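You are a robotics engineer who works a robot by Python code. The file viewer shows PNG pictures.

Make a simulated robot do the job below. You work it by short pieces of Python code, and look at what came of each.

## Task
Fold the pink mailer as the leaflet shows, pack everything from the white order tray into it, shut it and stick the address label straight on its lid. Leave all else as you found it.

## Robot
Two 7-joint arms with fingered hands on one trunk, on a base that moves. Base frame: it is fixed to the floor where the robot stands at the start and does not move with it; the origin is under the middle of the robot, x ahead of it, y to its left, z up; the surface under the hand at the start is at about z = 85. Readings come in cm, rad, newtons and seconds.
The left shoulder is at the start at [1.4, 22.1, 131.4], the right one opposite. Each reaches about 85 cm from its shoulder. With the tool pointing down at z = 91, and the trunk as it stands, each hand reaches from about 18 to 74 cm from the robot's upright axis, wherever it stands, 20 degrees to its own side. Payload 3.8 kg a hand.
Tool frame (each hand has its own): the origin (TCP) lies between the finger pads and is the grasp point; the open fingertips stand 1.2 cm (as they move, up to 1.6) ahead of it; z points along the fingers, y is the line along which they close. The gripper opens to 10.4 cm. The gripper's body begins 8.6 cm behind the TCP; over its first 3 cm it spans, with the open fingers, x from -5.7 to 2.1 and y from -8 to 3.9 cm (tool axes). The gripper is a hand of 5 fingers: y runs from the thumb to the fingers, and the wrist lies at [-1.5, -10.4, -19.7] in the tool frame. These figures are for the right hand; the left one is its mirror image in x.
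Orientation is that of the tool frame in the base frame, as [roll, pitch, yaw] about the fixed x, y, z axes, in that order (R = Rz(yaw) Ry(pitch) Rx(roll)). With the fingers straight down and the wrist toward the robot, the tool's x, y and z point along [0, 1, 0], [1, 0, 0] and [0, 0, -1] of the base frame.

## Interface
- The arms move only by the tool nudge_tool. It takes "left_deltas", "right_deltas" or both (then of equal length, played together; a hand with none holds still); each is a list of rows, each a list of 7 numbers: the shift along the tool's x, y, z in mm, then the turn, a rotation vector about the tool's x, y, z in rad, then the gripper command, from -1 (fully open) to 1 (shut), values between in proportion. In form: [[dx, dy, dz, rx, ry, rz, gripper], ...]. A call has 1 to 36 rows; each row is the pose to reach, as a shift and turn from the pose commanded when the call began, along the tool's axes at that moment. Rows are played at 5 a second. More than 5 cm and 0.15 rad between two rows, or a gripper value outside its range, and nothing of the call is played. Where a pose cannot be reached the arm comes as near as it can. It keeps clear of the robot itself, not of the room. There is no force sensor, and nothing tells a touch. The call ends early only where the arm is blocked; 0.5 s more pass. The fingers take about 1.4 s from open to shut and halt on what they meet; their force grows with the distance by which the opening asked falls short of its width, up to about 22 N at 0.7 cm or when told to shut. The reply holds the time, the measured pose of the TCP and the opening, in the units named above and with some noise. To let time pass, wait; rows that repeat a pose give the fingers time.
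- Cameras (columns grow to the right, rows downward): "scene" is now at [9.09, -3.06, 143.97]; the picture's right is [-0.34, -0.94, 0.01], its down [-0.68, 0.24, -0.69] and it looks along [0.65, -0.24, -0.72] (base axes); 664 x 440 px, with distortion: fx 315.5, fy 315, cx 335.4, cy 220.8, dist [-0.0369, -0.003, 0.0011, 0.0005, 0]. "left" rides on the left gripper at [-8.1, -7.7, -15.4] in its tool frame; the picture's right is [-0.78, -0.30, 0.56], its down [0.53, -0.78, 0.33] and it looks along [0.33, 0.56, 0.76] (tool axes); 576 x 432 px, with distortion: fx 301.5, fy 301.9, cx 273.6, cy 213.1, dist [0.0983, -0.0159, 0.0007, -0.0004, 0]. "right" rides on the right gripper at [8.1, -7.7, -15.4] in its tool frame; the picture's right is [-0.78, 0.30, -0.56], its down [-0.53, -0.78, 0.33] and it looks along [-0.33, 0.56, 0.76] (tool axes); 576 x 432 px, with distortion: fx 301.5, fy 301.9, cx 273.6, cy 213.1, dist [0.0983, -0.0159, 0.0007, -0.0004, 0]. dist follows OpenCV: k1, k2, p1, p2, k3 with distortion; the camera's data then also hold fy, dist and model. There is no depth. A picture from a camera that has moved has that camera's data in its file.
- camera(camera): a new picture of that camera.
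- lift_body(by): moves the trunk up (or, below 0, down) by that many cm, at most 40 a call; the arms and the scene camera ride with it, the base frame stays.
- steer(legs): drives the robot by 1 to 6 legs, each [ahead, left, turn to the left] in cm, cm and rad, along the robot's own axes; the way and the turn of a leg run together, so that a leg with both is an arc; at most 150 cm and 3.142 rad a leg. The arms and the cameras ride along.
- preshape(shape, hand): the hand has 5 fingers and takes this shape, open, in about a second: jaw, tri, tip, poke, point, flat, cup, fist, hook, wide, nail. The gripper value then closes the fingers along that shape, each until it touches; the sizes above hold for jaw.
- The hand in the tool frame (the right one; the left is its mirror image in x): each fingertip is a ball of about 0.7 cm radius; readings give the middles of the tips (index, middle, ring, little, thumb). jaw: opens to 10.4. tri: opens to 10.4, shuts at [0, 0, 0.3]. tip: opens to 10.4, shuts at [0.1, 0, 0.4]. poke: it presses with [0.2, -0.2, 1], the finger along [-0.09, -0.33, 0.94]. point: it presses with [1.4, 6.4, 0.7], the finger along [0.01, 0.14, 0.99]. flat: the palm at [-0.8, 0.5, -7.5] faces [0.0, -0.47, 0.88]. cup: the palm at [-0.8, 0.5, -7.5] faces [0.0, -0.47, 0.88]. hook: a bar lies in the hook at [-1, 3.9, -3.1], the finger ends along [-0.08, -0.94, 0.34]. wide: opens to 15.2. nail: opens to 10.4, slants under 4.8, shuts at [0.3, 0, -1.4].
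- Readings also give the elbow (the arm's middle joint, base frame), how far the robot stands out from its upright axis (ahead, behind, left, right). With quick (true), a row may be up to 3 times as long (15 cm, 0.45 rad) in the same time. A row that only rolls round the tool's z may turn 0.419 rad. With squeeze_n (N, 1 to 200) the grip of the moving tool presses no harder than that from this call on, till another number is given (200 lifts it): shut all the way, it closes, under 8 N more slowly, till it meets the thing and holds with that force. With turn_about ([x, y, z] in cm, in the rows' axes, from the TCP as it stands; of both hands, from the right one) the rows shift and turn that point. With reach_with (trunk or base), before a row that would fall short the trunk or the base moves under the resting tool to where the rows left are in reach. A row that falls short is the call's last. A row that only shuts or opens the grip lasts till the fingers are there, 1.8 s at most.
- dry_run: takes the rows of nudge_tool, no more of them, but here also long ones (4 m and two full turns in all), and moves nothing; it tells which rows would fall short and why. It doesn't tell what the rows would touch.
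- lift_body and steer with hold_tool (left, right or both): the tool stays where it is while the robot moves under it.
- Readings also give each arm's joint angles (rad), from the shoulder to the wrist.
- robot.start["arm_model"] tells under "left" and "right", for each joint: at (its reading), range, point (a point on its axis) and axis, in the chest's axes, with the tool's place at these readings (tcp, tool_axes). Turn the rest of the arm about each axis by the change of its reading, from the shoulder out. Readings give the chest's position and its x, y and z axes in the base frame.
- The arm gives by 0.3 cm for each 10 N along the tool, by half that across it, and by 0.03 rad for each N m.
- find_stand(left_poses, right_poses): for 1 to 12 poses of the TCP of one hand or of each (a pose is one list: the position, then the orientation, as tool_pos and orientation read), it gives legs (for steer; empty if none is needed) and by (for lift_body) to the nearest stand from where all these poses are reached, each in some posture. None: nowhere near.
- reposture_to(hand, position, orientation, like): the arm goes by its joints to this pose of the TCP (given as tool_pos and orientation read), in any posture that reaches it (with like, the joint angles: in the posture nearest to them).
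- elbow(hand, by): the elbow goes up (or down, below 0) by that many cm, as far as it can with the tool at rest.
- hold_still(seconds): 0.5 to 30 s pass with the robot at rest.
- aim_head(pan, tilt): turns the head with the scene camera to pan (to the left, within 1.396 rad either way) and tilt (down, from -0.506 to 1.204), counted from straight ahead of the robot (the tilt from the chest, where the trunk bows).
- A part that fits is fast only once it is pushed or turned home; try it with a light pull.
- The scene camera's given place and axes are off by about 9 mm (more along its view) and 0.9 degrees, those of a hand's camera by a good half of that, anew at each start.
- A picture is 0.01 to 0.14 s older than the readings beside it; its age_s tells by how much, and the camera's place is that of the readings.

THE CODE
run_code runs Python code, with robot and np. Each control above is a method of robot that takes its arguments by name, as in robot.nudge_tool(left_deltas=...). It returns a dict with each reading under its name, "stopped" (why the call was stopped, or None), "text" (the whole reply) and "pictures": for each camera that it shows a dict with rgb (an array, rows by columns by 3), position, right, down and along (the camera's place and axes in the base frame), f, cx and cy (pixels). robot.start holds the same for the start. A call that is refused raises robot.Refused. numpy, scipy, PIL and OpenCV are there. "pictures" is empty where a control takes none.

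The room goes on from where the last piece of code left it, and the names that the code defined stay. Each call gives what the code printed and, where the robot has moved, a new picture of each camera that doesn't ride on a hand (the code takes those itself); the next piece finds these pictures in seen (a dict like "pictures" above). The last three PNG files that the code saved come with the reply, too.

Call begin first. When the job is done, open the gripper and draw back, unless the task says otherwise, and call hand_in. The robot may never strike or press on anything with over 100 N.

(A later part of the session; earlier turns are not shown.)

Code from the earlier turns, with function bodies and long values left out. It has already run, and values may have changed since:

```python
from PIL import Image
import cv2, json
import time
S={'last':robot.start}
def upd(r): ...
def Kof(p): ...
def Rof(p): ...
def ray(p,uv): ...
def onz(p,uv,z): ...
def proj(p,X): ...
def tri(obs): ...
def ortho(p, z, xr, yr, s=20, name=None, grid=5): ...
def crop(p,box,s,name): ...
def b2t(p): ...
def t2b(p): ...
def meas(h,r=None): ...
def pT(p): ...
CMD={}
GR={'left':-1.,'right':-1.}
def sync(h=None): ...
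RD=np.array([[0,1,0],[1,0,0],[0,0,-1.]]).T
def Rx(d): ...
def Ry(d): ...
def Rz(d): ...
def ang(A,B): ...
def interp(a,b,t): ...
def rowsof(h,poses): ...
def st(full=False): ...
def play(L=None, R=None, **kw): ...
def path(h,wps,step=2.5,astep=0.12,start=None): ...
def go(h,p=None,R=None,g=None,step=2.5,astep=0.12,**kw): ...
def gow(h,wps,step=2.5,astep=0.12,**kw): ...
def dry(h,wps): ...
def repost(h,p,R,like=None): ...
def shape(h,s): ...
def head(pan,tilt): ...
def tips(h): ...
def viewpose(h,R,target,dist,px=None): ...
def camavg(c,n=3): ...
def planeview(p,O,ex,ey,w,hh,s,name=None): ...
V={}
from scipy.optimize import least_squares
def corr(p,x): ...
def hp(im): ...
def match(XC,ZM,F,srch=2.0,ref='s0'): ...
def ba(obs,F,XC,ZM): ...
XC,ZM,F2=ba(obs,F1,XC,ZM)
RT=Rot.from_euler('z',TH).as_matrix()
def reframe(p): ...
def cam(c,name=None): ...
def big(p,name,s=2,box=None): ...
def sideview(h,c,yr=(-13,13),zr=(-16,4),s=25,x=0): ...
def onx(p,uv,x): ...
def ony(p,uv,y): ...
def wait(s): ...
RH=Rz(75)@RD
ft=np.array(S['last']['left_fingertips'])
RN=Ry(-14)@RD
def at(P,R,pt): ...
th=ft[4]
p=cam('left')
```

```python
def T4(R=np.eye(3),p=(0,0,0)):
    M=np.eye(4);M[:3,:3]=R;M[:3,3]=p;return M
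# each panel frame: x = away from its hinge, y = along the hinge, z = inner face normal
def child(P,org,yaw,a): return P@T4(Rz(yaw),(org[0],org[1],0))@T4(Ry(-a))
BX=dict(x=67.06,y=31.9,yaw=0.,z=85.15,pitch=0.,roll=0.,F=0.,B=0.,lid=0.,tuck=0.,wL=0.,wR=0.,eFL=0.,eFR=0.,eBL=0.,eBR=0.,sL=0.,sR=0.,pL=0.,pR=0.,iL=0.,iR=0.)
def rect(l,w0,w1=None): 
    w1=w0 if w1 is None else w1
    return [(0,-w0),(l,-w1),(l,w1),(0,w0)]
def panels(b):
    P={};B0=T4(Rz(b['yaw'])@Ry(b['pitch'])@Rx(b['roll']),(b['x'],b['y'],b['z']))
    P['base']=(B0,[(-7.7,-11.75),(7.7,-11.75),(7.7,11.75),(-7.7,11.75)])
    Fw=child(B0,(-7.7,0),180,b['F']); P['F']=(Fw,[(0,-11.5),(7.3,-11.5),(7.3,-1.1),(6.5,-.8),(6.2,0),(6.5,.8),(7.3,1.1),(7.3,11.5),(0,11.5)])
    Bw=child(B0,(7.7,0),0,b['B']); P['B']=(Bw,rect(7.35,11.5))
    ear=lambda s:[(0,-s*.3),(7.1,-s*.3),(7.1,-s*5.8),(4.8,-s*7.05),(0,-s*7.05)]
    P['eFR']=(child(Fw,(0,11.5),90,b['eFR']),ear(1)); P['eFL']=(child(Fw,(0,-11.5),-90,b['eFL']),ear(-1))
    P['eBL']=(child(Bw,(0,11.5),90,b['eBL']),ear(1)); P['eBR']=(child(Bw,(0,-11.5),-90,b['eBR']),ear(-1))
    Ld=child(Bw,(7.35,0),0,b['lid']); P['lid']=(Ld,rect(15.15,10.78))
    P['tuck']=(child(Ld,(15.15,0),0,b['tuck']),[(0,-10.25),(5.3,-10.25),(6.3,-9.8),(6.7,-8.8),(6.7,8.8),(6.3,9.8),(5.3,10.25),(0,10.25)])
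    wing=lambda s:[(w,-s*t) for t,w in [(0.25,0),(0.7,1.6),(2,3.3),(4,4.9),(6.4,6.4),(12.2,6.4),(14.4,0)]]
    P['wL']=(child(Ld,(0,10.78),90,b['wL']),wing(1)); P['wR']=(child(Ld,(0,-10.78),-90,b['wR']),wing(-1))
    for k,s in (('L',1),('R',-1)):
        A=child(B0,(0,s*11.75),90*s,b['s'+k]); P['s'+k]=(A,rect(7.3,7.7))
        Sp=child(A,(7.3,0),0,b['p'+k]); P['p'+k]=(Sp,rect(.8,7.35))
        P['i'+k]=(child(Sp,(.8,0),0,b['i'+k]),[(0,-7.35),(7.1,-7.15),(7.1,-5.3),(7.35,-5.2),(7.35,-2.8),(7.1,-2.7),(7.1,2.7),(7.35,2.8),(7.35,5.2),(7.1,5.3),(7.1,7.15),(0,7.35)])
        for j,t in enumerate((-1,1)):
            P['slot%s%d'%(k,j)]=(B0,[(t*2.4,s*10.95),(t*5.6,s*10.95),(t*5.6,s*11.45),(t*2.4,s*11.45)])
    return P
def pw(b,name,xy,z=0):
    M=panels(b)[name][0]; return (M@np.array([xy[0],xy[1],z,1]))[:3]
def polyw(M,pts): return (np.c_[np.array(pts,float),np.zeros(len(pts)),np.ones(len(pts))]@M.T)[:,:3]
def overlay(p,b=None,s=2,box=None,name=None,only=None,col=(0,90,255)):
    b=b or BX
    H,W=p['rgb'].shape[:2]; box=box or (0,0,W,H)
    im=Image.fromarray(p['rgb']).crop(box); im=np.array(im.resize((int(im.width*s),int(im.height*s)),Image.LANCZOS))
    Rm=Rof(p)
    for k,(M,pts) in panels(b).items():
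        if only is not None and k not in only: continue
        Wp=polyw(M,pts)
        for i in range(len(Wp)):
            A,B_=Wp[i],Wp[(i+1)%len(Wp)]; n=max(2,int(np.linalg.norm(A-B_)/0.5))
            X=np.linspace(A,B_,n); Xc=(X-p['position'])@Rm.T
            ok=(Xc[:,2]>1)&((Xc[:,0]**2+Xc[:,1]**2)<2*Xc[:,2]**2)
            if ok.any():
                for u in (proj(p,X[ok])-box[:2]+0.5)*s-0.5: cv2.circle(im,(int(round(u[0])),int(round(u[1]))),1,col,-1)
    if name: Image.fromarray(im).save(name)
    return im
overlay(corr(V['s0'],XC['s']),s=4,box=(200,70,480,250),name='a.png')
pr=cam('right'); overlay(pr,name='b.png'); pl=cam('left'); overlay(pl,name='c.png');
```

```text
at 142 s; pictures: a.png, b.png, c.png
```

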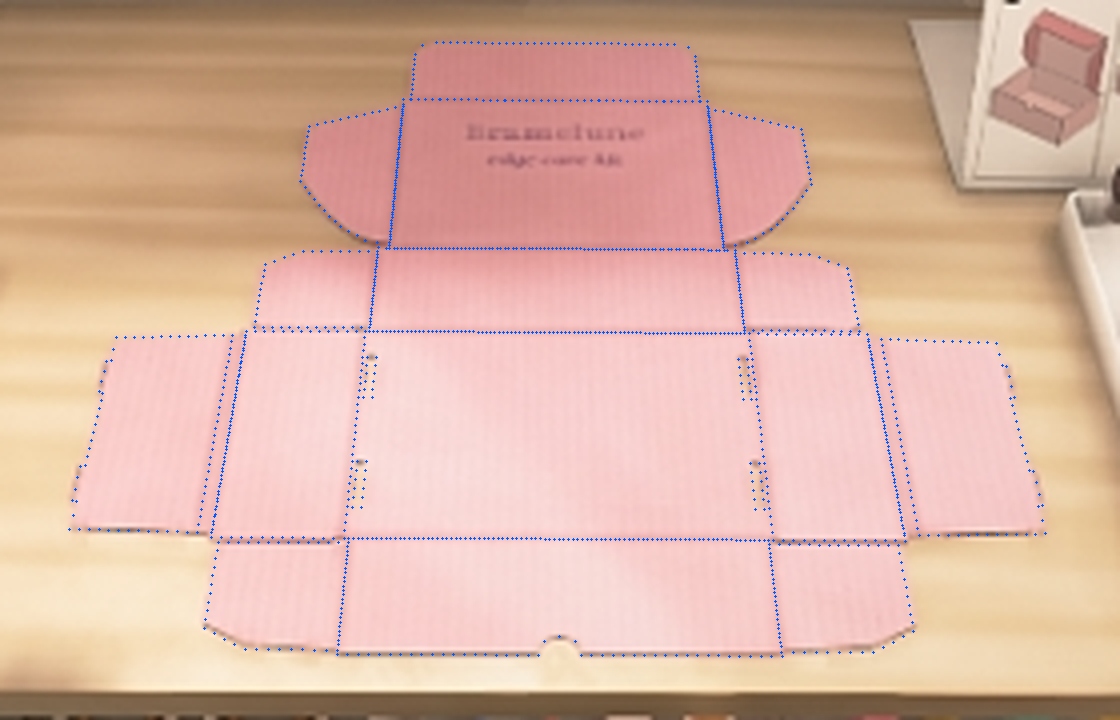

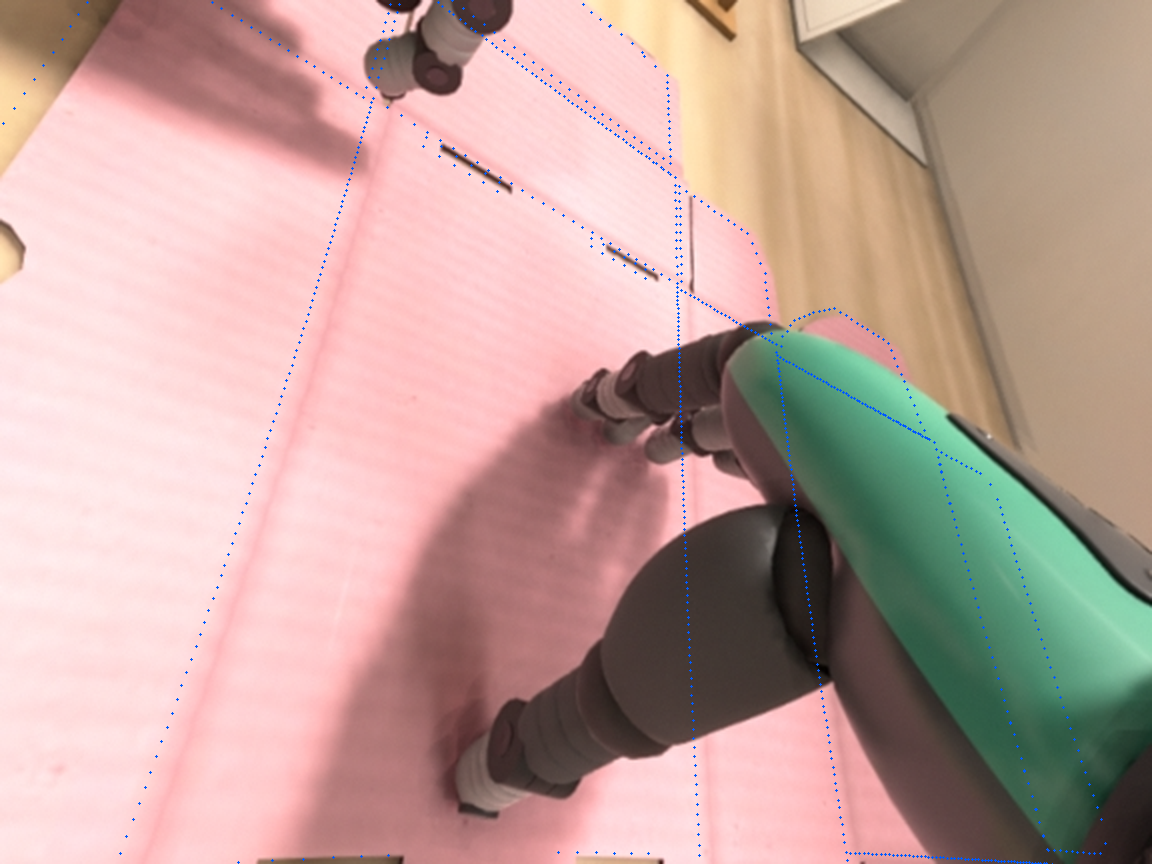

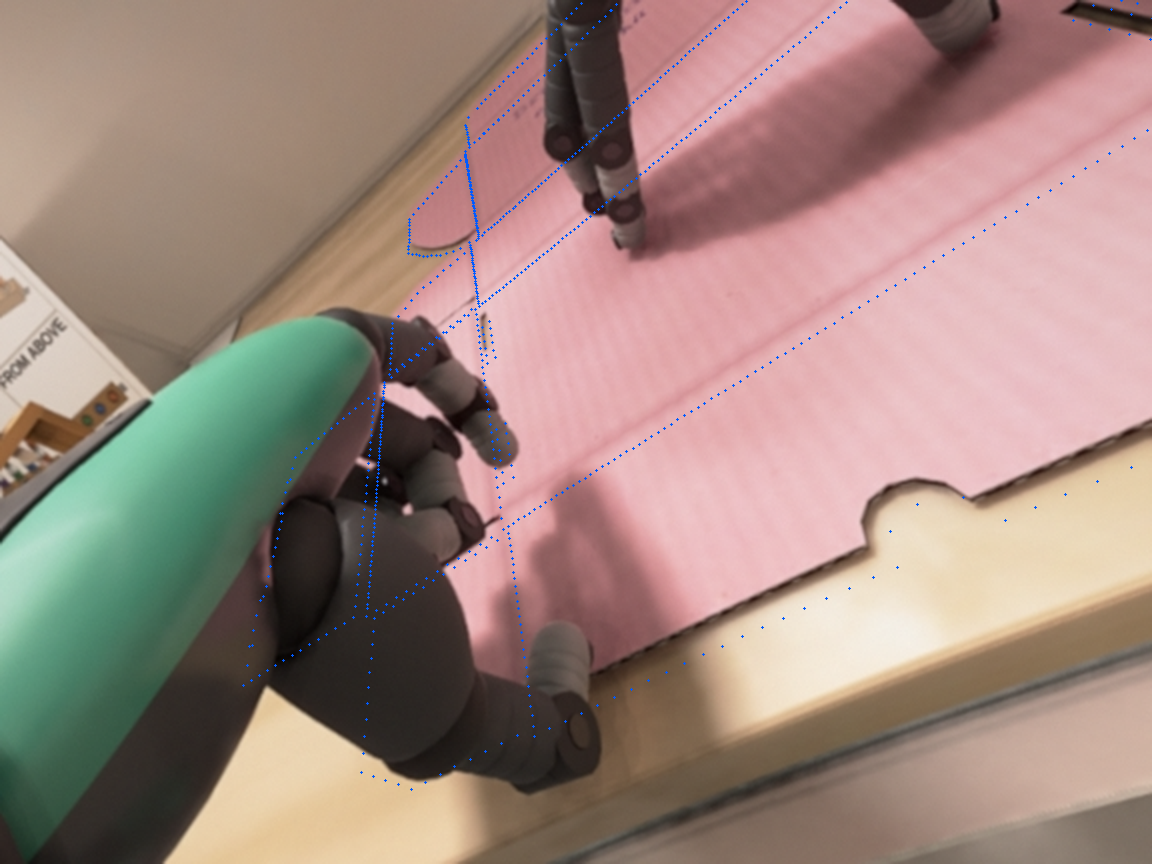

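```python
def fit(obs,free,b=None,apply=True):
    b=dict(b or BX)
    def f(x):
        c=dict(b); c.update(zip(free,x)); P=panels(c)
        return np.concatenate([proj(p,polyw(P[n][0],[xy]))[0]-np.array(uv) for p,uv,n,xy in obs]+[(x-x0)*0.002])
    x0=np.array([b[k] for k in free],float)
    so=least_squares(f,x0,loss='soft_l1',f_scale=2); b.update(zip(free,map(float,so.x)))
    print({k:round(b[k],2) for k in free},'res',np.round(np.linalg.norm(so.fun[:2*len(obs)].reshape(-1,2),axis=1),1))
    if apply: BX.update(b)
    return b
h2=lambda u,v,s=2,o=(0,0):((u+.5)/s-.5+o[0],(v+.5)/s-.5+o[1])
fit([(pr,h2(442,147),'base',(-5.6,11.3)),(pr,h2(512,190),'base',(-2.4,11.3)),(pr,h2(607,247),'base',(2.4,11.3)),(pr,h2(658,278),'base',(5.6,11.3)),
(pl,h2(866,548),'F',(7.3,-1.1)),(pl,h2(973,498),'F',(7.3,1.1)),(pl,h2(498,517),'base',(-7.8,11.6)),(pl,h2(475,298),'base',(7.8,11.6)),(pl,h2(1068,10),'base',(-5.6,-11.0))],['x','y','yaw','F'])
st()
```

```text
{'x': 68.13, 'y': 32.26, 'yaw': 0.99, 'F': -6.8} res [ 2.5  2.6  2.3  2.9  5.4  1.4  1.4  3.9 29.9]
left [56.17 40.92 86.88] err [-0.06 -0.03 -0.02] angerr 0.007 w 5.47 nail elb [ 18.71  66.53 104.87]
right [68.09 28.33 86.37] err [ 0.09 -0.17  0.47] angerr 0.019 w 10.42 jaw elb [ 35.77   9.51 114.43]
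at 142 s; pictures: none, as the robot has not moved
```

```python
fit([(pr,h2(442,147),'base',(-5.6,11.3)),(pr,h2(512,190),'base',(-2.4,11.3)),(pr,h2(607,247),'base',(2.4,11.3)),(pr,h2(658,278),'base',(5.6,11.3)),
(pl,h2(866,548),'F',(7.3,-1.1)),(pl,h2(973,498),'F',(7.3,1.1)),(pl,h2(498,517),'base',(-7.8,11.6)),(pl,h2(475,298),'base',(7.8,11.6)),(pl,h2(1068,10),'base',(-2.4,-11.0))],['x','y','yaw','F'])
overlay(pl,name='a.png');
```

```text
{'x': 67.52, 'y': 31.89, 'yaw': -1.05, 'F': 3.38} res [0.6 1.2 2.1 1.6 1.3 1.2 1.7 1.6 4. ]
at 142 s; pictures: a.png
```

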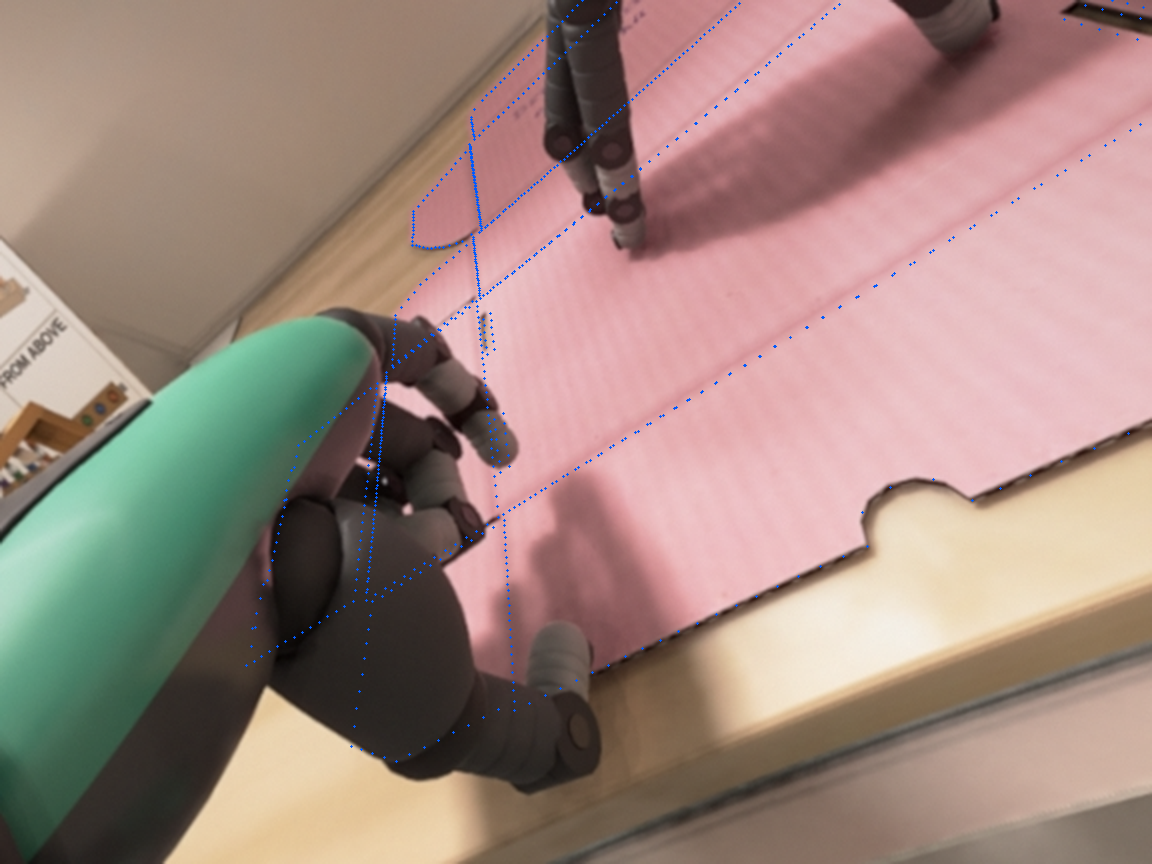

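```python
gow('left',[(at((60.0-7.0*np.cos(a),41,85.6+7.0*np.sin(a)),RN,th),) for a in np.radians([14,17,20,23])]); print(tips('left')[4],S['last']['left_fingertips'][4])
pl=cam('left'); overlay(pl,name='a.png');
```

```text
[53.51 40.89 88.33] [-0.1, -3.5, -0.9]
at 144 s; pictures: scene, a.png
```

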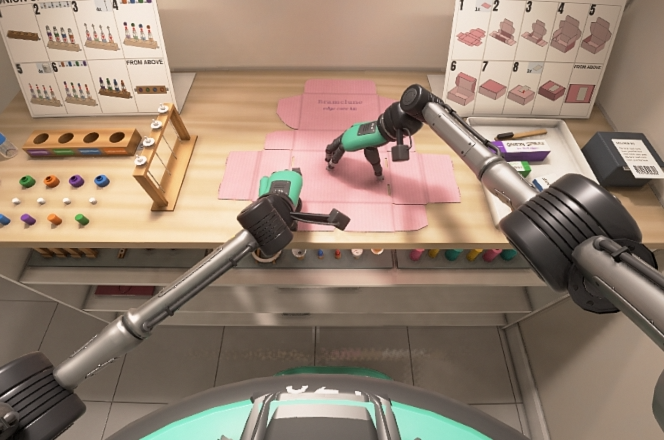

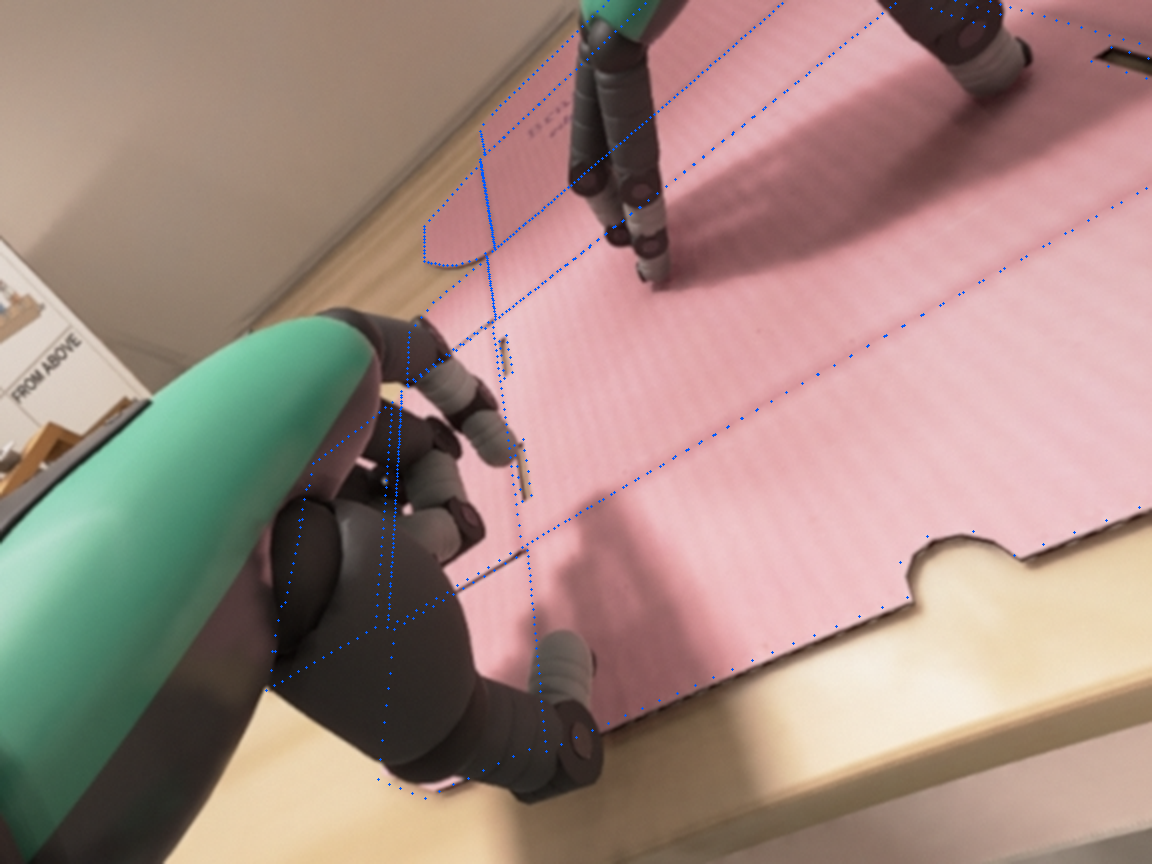

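```python
go('right',(68,28.5,85.6))
gow('left',[(at((51.3,39,88.3),RN,th),),(at((51.3,39,86.2),RN,th),),(at((51.3,39,85.65),RN,th),)])
for u,z in [(51.9,85.65),(52.4,85.65),(52.8,85.7),(53.0,86.0),(53.1,86.4),(53.25,86.9),(53.45,87.5),(53.8,88.3)]:
    go('left',at((u,39,z),RN,th)); print(u,z,tips('left')[4],S['last']['left_fingertips'][4])
pl=cam('left'); overlay(pl,name='a.png');
```

```text
51.9 85.65 [51.48 38.71 85.79] [-0.07, -3.67, -0.98]
52.4 85.65 [52.11 38.82 85.71] [-0.07, -3.67, -0.98]
52.8 85.7 [52.27 38.76 85.81] [-0.07, -3.67, -0.98]
53.0 86.0 [52.55 38.95 85.71] [0.04, -3.72, -0.82]
53.1 86.4 [52.71 38.98 86.25] [0.0, -3.61, -0.95]
53.25 86.9 [53.38 39.04 87.  ] [0.03, -3.3, -0.97]
53.45 87.5 [53.34 38.78 87.43] [-0.13, -3.52, -0.98]
53.8 88.3 [53.8  38.95 88.39] [-0.02, -3.48, -0.99]
at 151 s; pictures: scene, a.png
```

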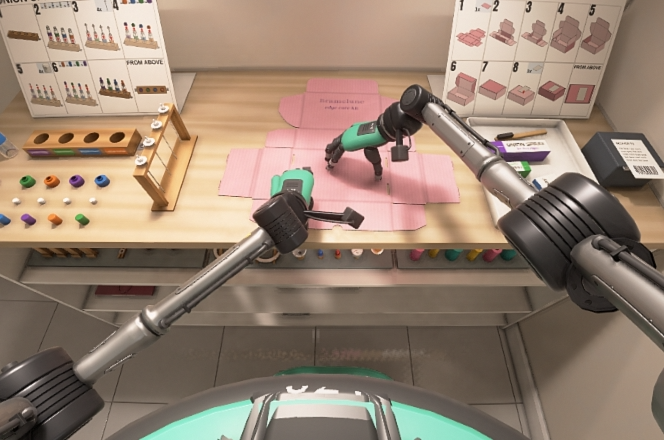

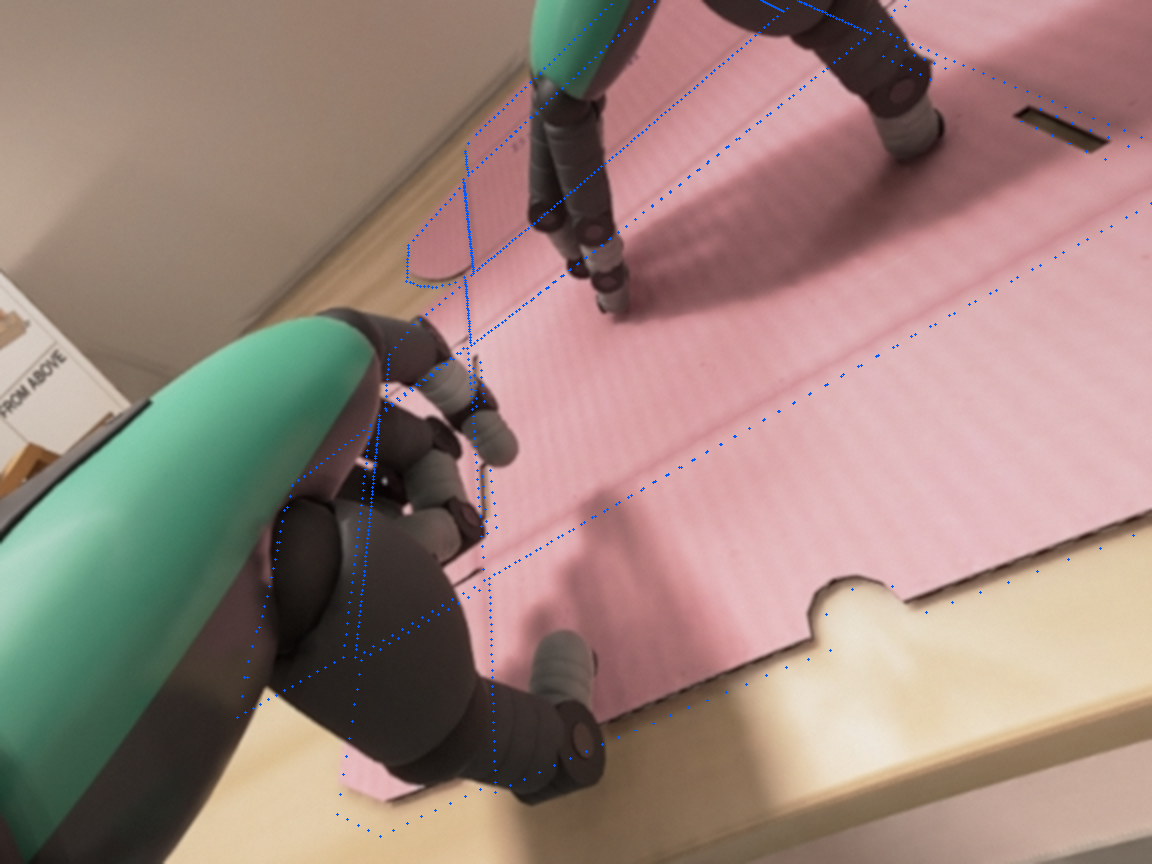

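```python
go('left',(50,50,97),RN)
print(tips('right'))
go('right',(68,28.5,88))
RH=Rz(80)@Ry(2)@RD   # fingers a little lower than the thumb
go('right',(67.8,31.5,88),RH,g=-0.7); wait(0.5); print(tips('right'))
go('right',(67.8,31.5,86.6)); go('right',(67.8,31.5,86.05)); print(tips('right')); st()
go('right',(61,31.5,86.05),Rz(2)@RH,step=0.6); st()
ps=cam('scene'); ortho(ps,85.2,(40,100),(0,65),16,'a.png');
```

```text
[[69.1  34.4  86.1 ]
 [70.66 34.03 86.11]
 [72.3  33.52 86.35]
 [73.76 32.92 88.31]
 [66.67 23.2  85.9 ]]
[[68.01 36.22 87.38]
 [69.76 36.15 87.46]
 [71.43 36.02 87.88]
 [73.01 35.84 89.49]
 [66.91 26.82 87.69]]
[[67.9  36.56 86.03]
 [69.53 36.26 86.21]
 [71.23 36.04 86.56]
 [72.79 35.85 88.17]
 [66.66 26.31 86.47]]
left [50.02 50.12 96.92] err [ 0.02  0.12 -0.08] angerr 0.005 w 5.44 nail elb [ 14.63  76.83 110.76]
right [67.58 31.46 86.63] err [-0.22 -0.04  0.58] angerr 0.012 w 8.78 jaw elb [ 37.16  13.02 116.19]
left [50.01 50.06 96.88] err [ 0.01  0.06 -0.12] angerr 0.005 w 5.44 nail elb [ 14.37  76.79 110.92]
right [61.16 31.45 86.57] err [ 0.16 -0.05  0.52] angerr 0.021 w 8.81 jaw elb [ 32.1    6.05 111.22]
at 161 s; pictures: scene, a.png
```

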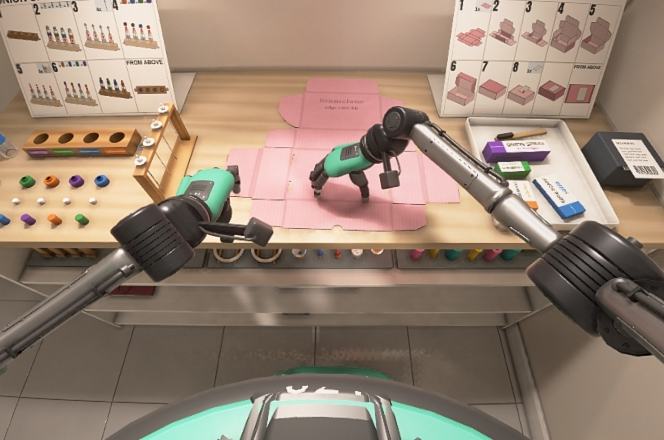

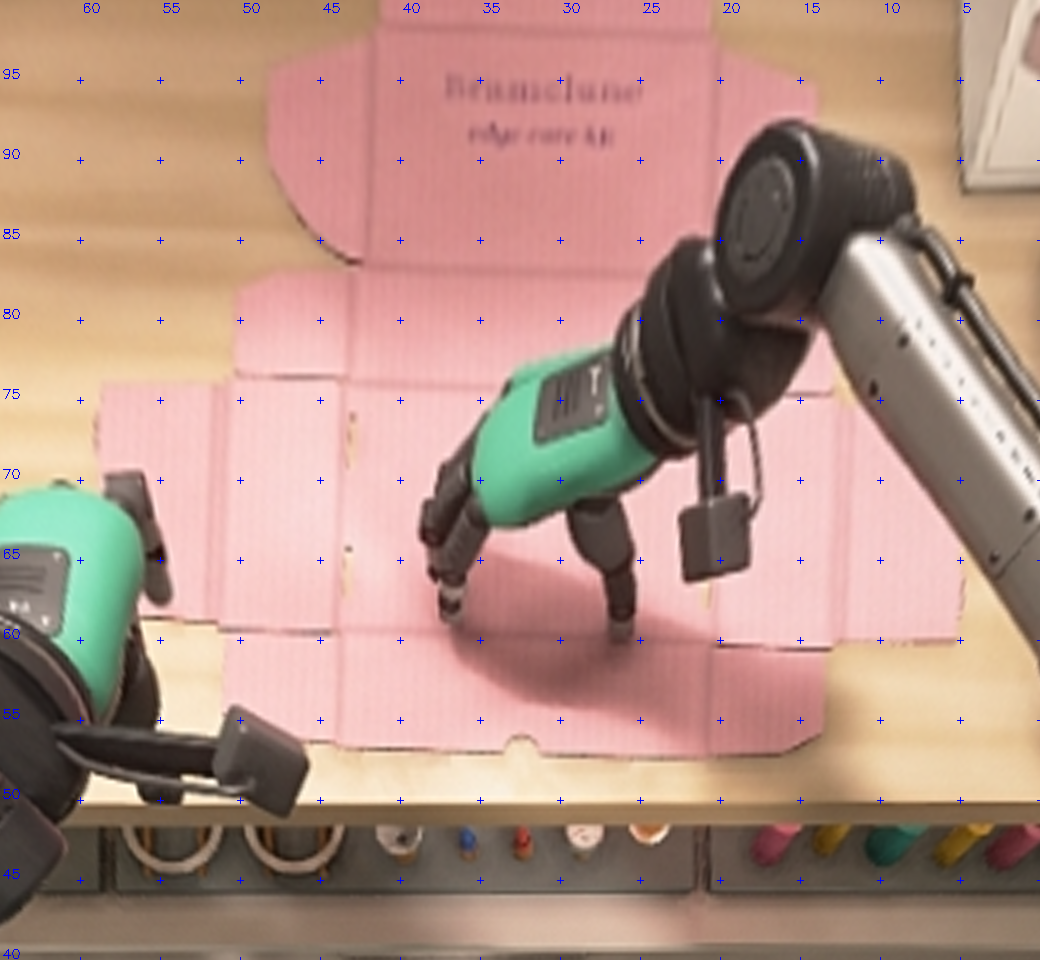

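```python
go('right',(62,31.5,90)); shape('right','tip'); wait(1.0); print(S['last']['right_fingertips'])
RH=Rz(80)@RD
go('right',(69,31.7,88),RH); go('right',(69,31.7,86.5)); print(tips('right')[[0,4]])
go('right',(69,31.7,85.8)); print(tips('right')[[0,4]],S['last']['right_fingertips']); st()
go('right',(62,31.7,85.8),Rz(2)@RH,step=0.6); st(); print(tips('right')[[0,4]])
ps=cam('scene'); ortho(ps,85.2,(40,100),(0,65),16,'a.png');
```

```text
[[-0.01, 5.84, 0.17], [-0.89, -0.33, -4.7], [-2.48, -0.69, -5.59], [-3.73, -0.78, -6.14], [-0.04, -5.91, 0.23]]
[[69.64 37.48 86.85]
 [67.63 25.91 86.79]]
[[69.56 37.54 86.52]
 [67.54 25.96 86.46]] [[-0.01, 5.84, 0.17], [-0.92, -0.33, -4.69], [-2.48, -0.69, -5.59], [-3.73, -0.78, -6.14], [-0.04, -5.91, 0.23]]
left [50.05 50.08 96.86] err [ 0.05  0.08 -0.14] angerr 0.005 w 5.44 nail elb [ 14.37  76.79 110.92]
right [68.53 31.79 86.69] err [-0.47  0.09  0.89] angerr 0.002 w 9.17 tip elb [ 38.86  16.09 119.65]
left [50.05 50.08 96.86] err [ 0.05  0.08 -0.14] angerr 0.005 w 5.44 nail elb [ 14.09  76.91 110.59]
right [61.63 31.7  86.81] err [-0.37  0.    1.01] angerr 0.006 w 9.17 tip elb [ 33.1    5.81 111.92]
[[62.43 37.49 86.62]
 [60.88 25.84 86.6 ]]
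at 170 s; pictures: scene, a.png
```

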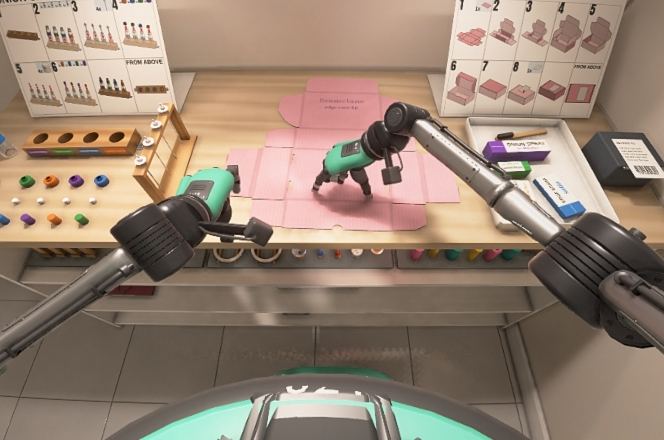

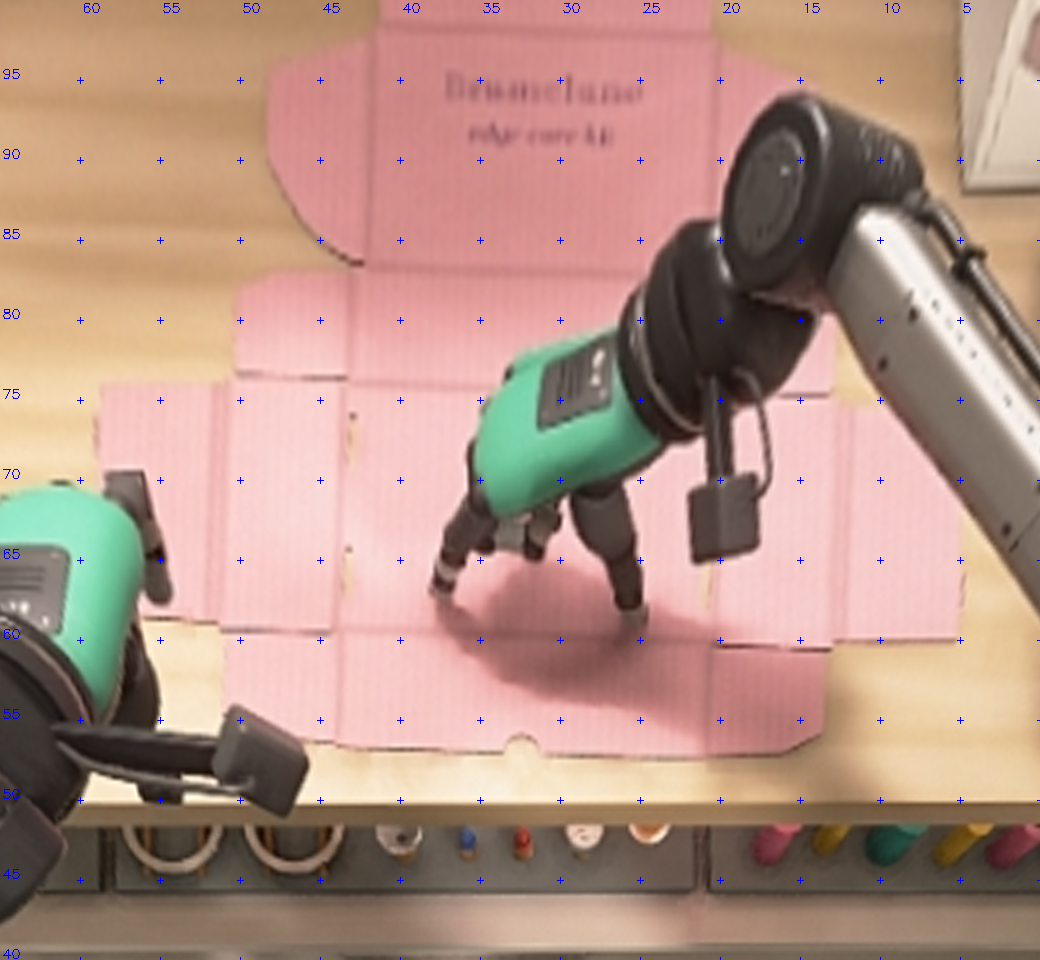

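```python
import re
def drytips(h,row):
    tx=robot.dry_run(**{h+'_deltas':[row]})['text']
    m=re.search(r'now bent \(base frame\): (\[\[.*?\]\])',tx)
    return np.array(json.loads(m.group(1)))@RT
def truecmd(h):
    g=GR[h]
    a=drytips(h,[0,0,0,0,0,0,g]); D=[]
    for i in range(3):
        r=[0,0,0,0,0,0,g]; r[i]=1000.; D.append((drytips(h,r)-a).mean(0)/100)
    u,s,vt=np.linalg.svd(np.array(D).T); R=u@vt
    p=(a-np.array(S['last'][h+'_fingertips'])@R.T).mean(0)
    return p,R
t0=time.time()
for h in ['left','right']:
    p,R=truecmd(h); print(h,p,CMD[h][0],meas(h)[0],ang(R,CMD[h][1]),ang(R,meas(h)[1]))
print(time.time()-t0); print(S['last']['text'])
```

```text
left [49.94 50.01 97.  ] [50. 50. 97.] [50.05 50.08 96.86] 0.002386798875382499 0.0031855262316193636
right [61.58 31.64 86.78] [62.  31.7 85.8] [61.63 31.7  86.81] 0.0030765616552192536 0.003305607616861045
7.192371606826782
time: 170.0
left_tool_pos: [64.71, 28.73, 96.86]
left_orientation: [2.897, 0.005, 1.202]
left_grip_width: 5.44
left_shape: nail
left_fingertips: [[0.06, 3.48, -0.92], [0.92, -0.47, -4.74], [2.47, -0.68, -5.55], [3.7, -0.77, -6.23], [-0.02, -3.48, -0.99]]
left_joint angles: [-0.037, 0.848, -0.571, 2.363, -0.073, -1.199, 1.019]
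left_elbow: [40.8, 66.7, 110.59]
right_tool_pos: [68.91, 7.42, 86.81]
right_orientation: [-3.138, -0.002, 2.639]
right_grip_width: 9.17
right_shape: tip
right_fingertips: [[-0.01, 5.84, 0.17], [-0.92, -0.33, -4.69], [-2.48, -0.69, -5.59], [-3.73, -0.78, -6.14], [-0.04, -5.91, 0.23]]
right_joint angles: [0.78, 0.276, -0.904, 1.072, 1.278, -1.103, -1.04]
right_elbow: [32.98, -6.48, 111.92]
right joints allow a turn about the tool's z of: [2.618, -0.524]
trunk travel left (down, up): [-38.4, 7.2]
robot x, y, heading: [22.26, 27.63, -0.378]
stands out: [57.4, 37.0, 50.5, 35.8]
chest position: [19.82, 28.68, 131.41]
chest axes: [[0.9279, -0.3724, -0.0152], [0.3725, 0.9281, 0.0], [0.0141, -0.0056, 0.9999]]
head pan, tilt: [-0.002, 1.0]
at 172 s; pictures: scene
```

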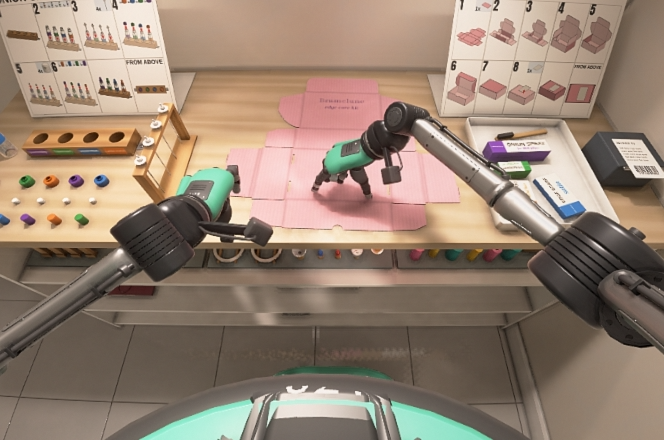

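```python
STD=('time','left_','right_','trunk travel','robot x','stands out','chest ','head pan','right joints allow','left joints allow')
def extra(r): return [l for l in r['text'].split('\n') if l.strip() and not l.startswith(STD)]
def play(L=None,R=None,**kw):
    seq={h:v for h,v in (('left',L),('right',R)) if v}
    n=max(len(v) for v in seq.values())
    for h in seq: seq[h]=list(seq[h])+[seq[h][-1]]*(n-len(seq[h]))
    i=0
    while i<n:
        j=min(n,i+36)
        args={h+'_deltas':rowsof(h,seq[h][i:j]) for h in seq}
        r=upd(robot.nudge_tool(**args,**kw))
        for h in seq:
            CMD[h]=(seq[h][j-1][0].copy(),seq[h][j-1][1].copy()); GR[h]=seq[h][j-1][2]
        ex=extra(r)
        if r['stopped'] or ex:
            print('NOTE:',r['stopped'],ex)
            for h in seq: CMD[h]=truecmd(h)
            if r['stopped'] or any('short' in e for e in ex): raise RuntimeError('move ended early')
        i=j
    return True
for h in CMD: CMD[h]=truecmd(h)
go('right',(58,24,98),Rz(45)@RD)
r=upd(robot.lift_body(by=-8)); print(extra(r),r['stopped']); sync(); st(True)
head(0,1.15)
```

```text
[] None
left [50.14 50.14 88.91] err [0. 0. 0.] angerr 0.000 w 5.44 nail elb [ 9.16 70.29 97.94]
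   q [-0.236, 0.545, -0.337, 2.412, -0.14, -1.175, 0.688] z [ 0.24 -0.01 -0.97] y [0.97 0.   0.24]
right [58.   23.99 90.27] err [0. 0. 0.] angerr 0.000 w 9.17 tip elb [ 26.8   -5.22 103.31]
   q [0.578, 0.674, -0.691, 1.908, 0.878, -1.182, -0.023] z [ 0.    0.01 -1.  ] y [0.71 0.71 0.  ]
chest [  9.59  33.95 123.41] [0.9263, -0.3717, -0.0621] base [10.85 33.79  0.  ] -0.010199999999999987 [-30.4, 15.2] [53.4, 37.0, 43.4, 46.7] t 177.2
at 178 s; pictures: scene
```

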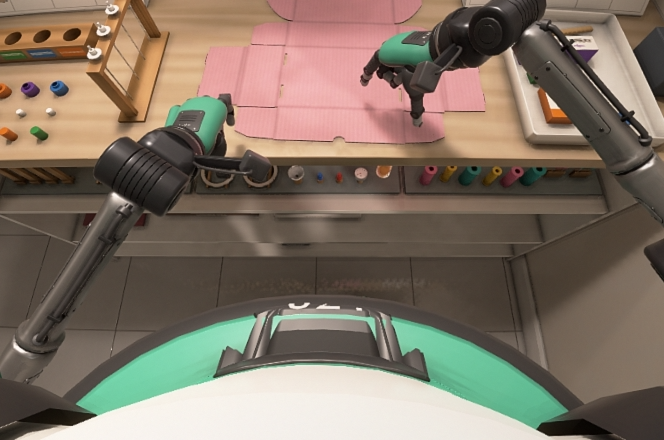

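```python
go('left',(52,52,97)); head(0,0.95)
RH=Rz(75)@RD
go('right',(68,31.7,89),RH); wait(0.3); sync('right'); go('right',(68,31.7,86.5),RH); print(tips('right')[[0,4]])
go('right',(68,31.7,85.8)); print(tips('right')[[0,4]],S['last']['right_fingertips']); st()
go('right',(61,31.7,85.8),Rz(2)@RH,step=0.6); st(); print(tips('right')[[0,4]])
ps=cam('scene'); ortho(ps,85.2,(40,100),(0,65),16,'a.png');
```

```text
Traceback (most recent call last):
  File "code31", line 4, in <module>
    go('right',(68,31.7,89),RH); wait(0.3); sync('right'); go('right',(68,31.7,86.5),RH); print(tips('right')[[0,4]])
                                 ~~~~^^^^^
  File "code19", line 2, in wait
    def wait(s): upd(robot.hold_still(seconds=s))
                     ~~~~~~~~~~~~~~~~^^^^^^^^^^^
Refused: 0.3 is not a number from 0.5 to 30
at 185 s; pictures: scene
```

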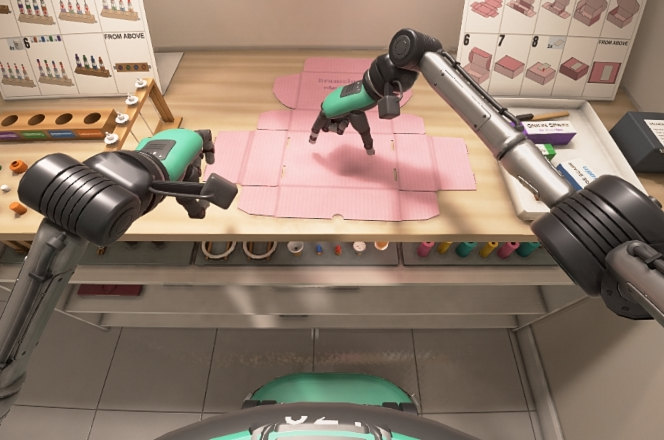

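```python
def wait(s=0.5): upd(robot.hold_still(seconds=max(0.5,s)))
for h in CMD: CMD[h]=truecmd(h)
go('right',(68,31.7,86.5),RH); print(tips('right')[[0,4]])
go('right',(68,31.7,85.8)); print(tips('right')[[0,4]],S['last']['right_fingertips']); st()
go('right',(61,31.7,85.8),Rz(2)@RH,step=0.6); st(); print(tips('right')[[0,4]])
ps=cam('scene'); ortho(ps,85.2,(40,100),(0,65),16,'a.png');
```

```text
[[69.44 37.4  86.44]
 [66.43 26.04 86.36]]
[[69.47 37.51 85.93]
 [66.41 26.13 85.89]] [[-0.01, 5.84, 0.17], [-0.92, -0.33, -4.69], [-2.48, -0.69, -5.59], [-3.73, -0.78, -6.14], [0.0, -5.95, 0.19]]
left [51.93 51.75 97.08] err [ 0.11 -0.05 -0.02] angerr 0.004 w 5.44 nail elb [14.27 70.82 97.67]
right [67.95 31.88 86.09] err [-0.05  0.18  0.29] angerr 0.003 w 9.17 tip elb [ 37.27   7.32 106.2 ]
left [51.92 51.75 97.08] err [ 0.1  -0.06 -0.02] angerr 0.004 w 5.44 nail elb [14.27 70.82 97.67]
right [61.06 31.71 86.21] err [0.06 0.01 0.41] angerr 0.012 w 8.71 tip elb [ 33.21   3.01 103.39]
[[62.35 36.77 85.84]
 [59.69 26.31 85.95]]
at 191 s; pictures: scene, a.png
```

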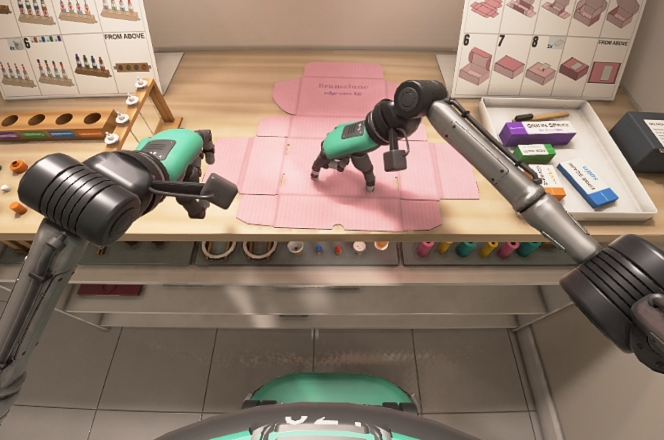

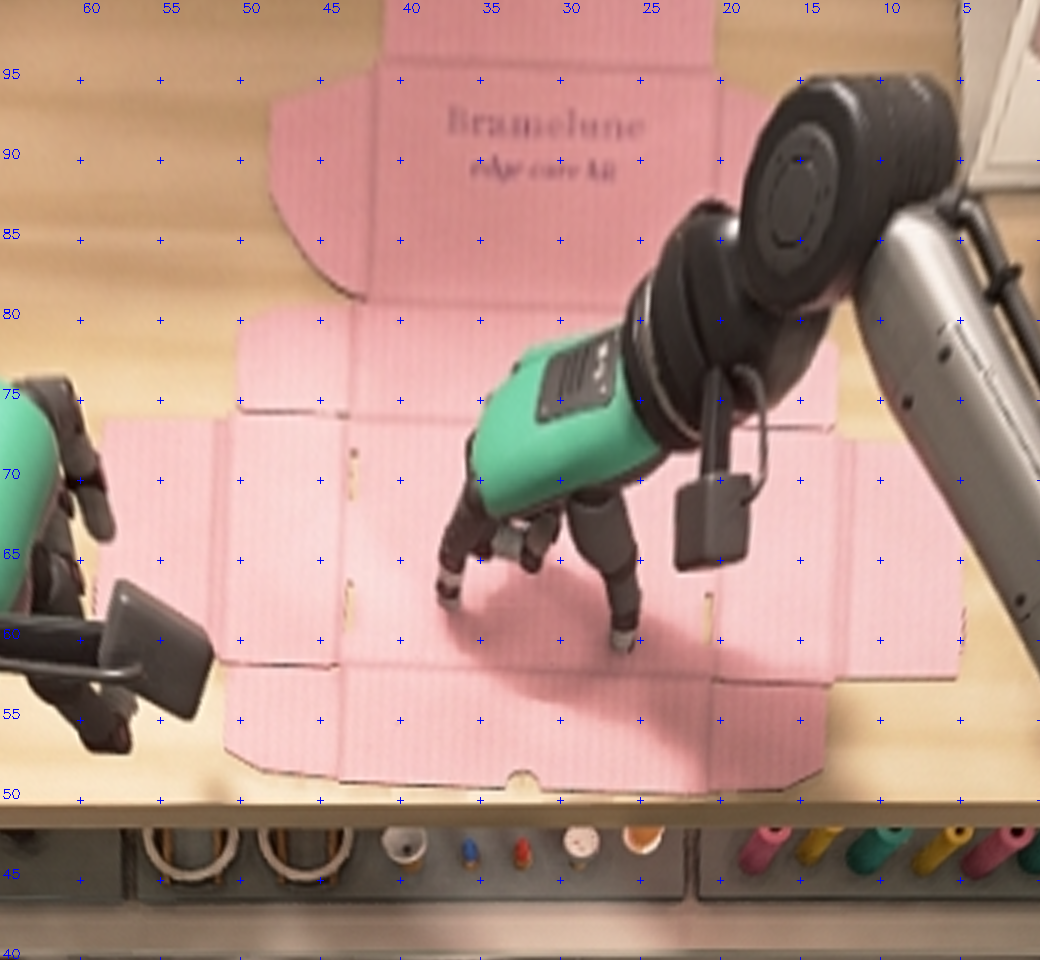

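```python
go('right',(61,31.7,88)); wait(); print(S['last']['right_fingertips'])
go('right',(67,31.7,87.5),RH); go('right',(67,31.7,86.4)); go('right',(67,31.7,85.98)); print(tips('right')[[0,4]].ravel())
for k in range(1,4):
    go('right',(67-k*1.8,31.7,85.98),Rz(k*0.7)@RH,step=0.4); print(meas('right')[0],tips('right')[[0,4]].ravel(),S['last']['right_grip_width'])
ps=cam('scene'); ortho(ps,85.2,(40,100),(0,65),12,'a.png');
```

```text
[[0.01, 5.91, 0.2], [-0.92, -0.33, -4.69], [-2.48, -0.69, -5.59], [-3.73, -0.78, -6.14], [-0.04, -5.92, 0.16]]
[68.55 37.51 85.9  65.38 26.01 85.94]
[65.4  31.59 86.14] [66.86 37.11 86.02 63.87 26.06 86.03] 9.37
[63.47 31.71 86.23] [64.82 37.52 86.1  62.01 26.24 86.09] 9.55
[61.74 31.75 86.12] [63.06 37.38 85.81 60.27 26.34 85.96] 9.1
at 201 s; pictures: scene, a.png
```

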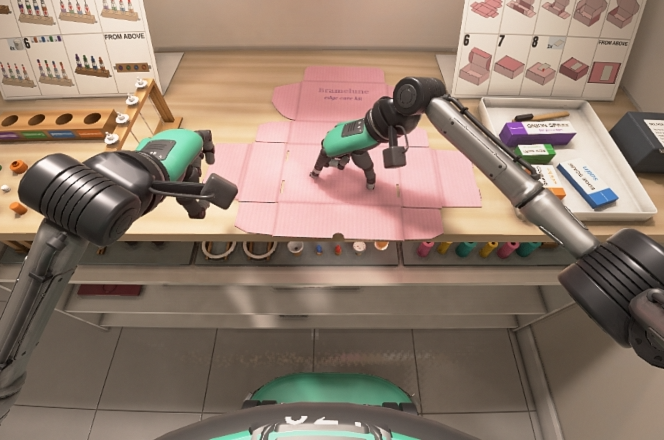

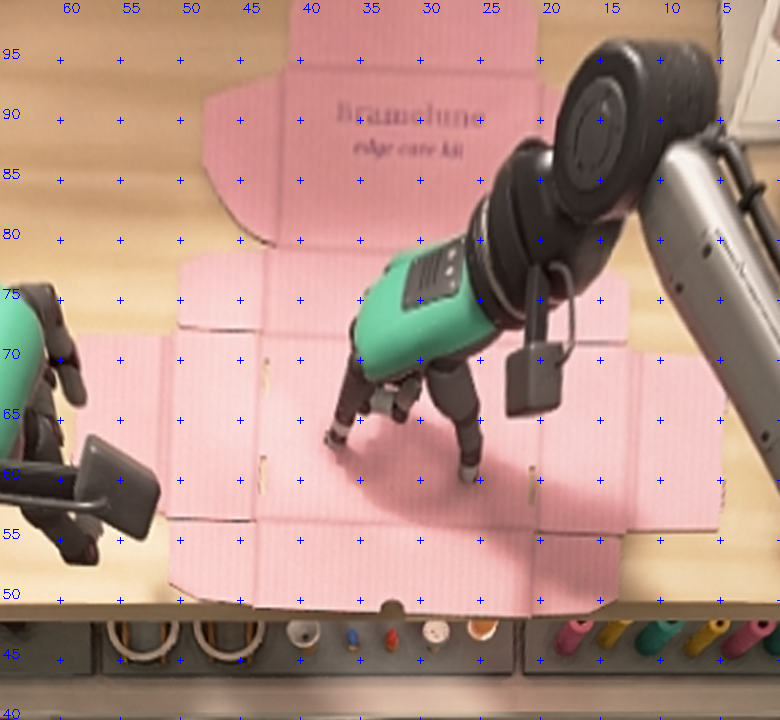

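```python
for k in range(2):
    go('right',CMD['right'][0]+[0,0,1.5]); go('right',(65,31.7,87.3),RH); go('right',(65,31.7,85.9),step=0.7)
    go('right',(62.8,31.7,85.9),Rz(1.5)@RH,step=0.8); print(meas('right')[0],tips('right')[[0,4]].ravel(),S['last']['right_grip_width'])
    ps=cam('scene'); ortho(ps,85.2,(40,100),(0,65),12,'ab'[k]+'.png');
```

```text
[63.01 31.78 86.18] [64.39 37.16 85.95 61.63 26.03 86.05] 8.86
[62.75 31.83 86.  ] [64.08 37.6  85.8  61.44 25.9  85.91] 9.02
at 211 s; pictures: scene, a.png, b.png
```

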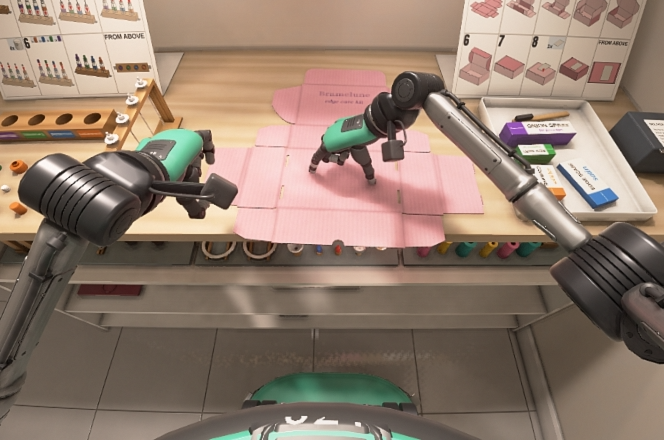

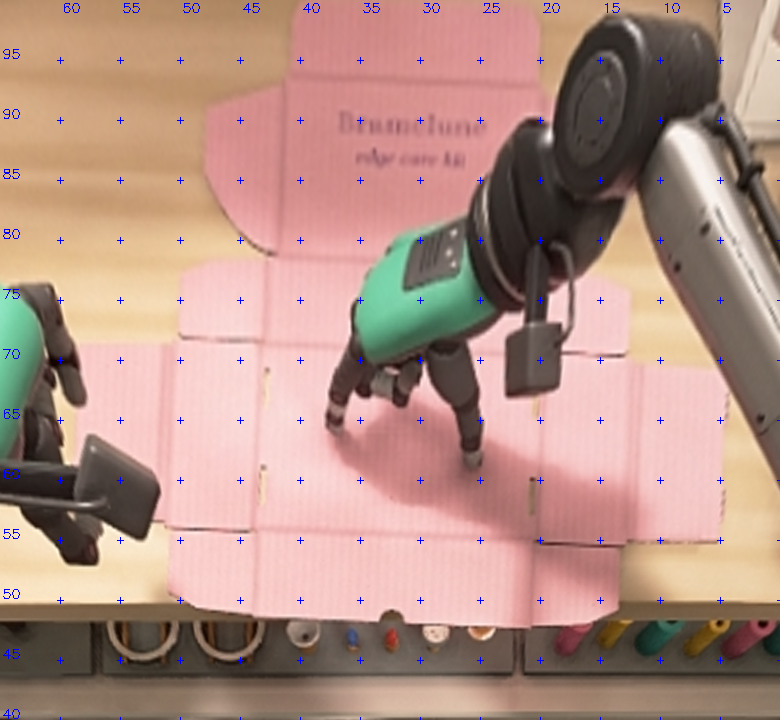

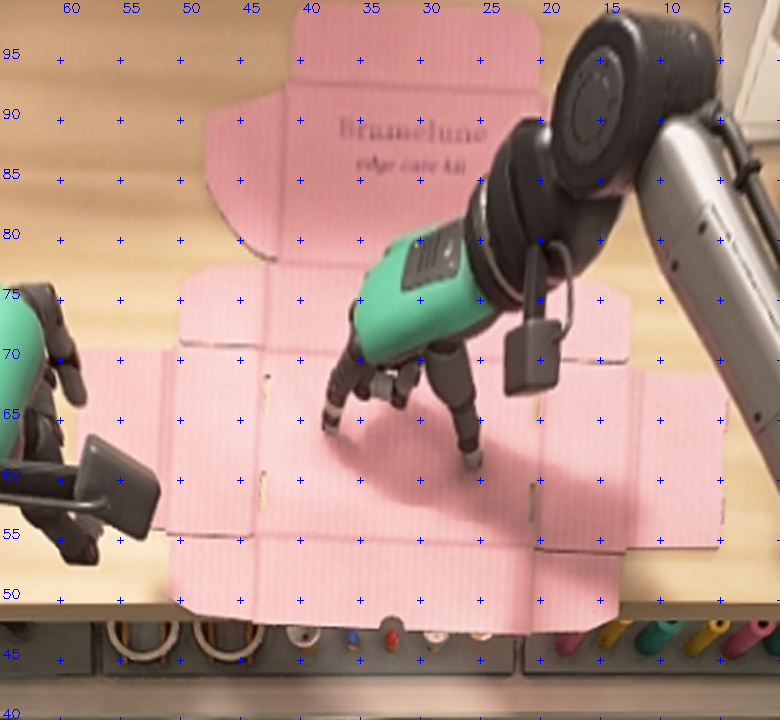

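```python
from scipy.ndimage import map_coordinates
from matplotlib.path import Path as MP
```

```text
Traceback (most recent call last):
  File "code35", line 3, in <module>
    from matplotlib.path import Path as MP
ModuleNotFoundError: No module named 'matplotlib'
at 211 s; pictures: none, as the robot has not moved
```

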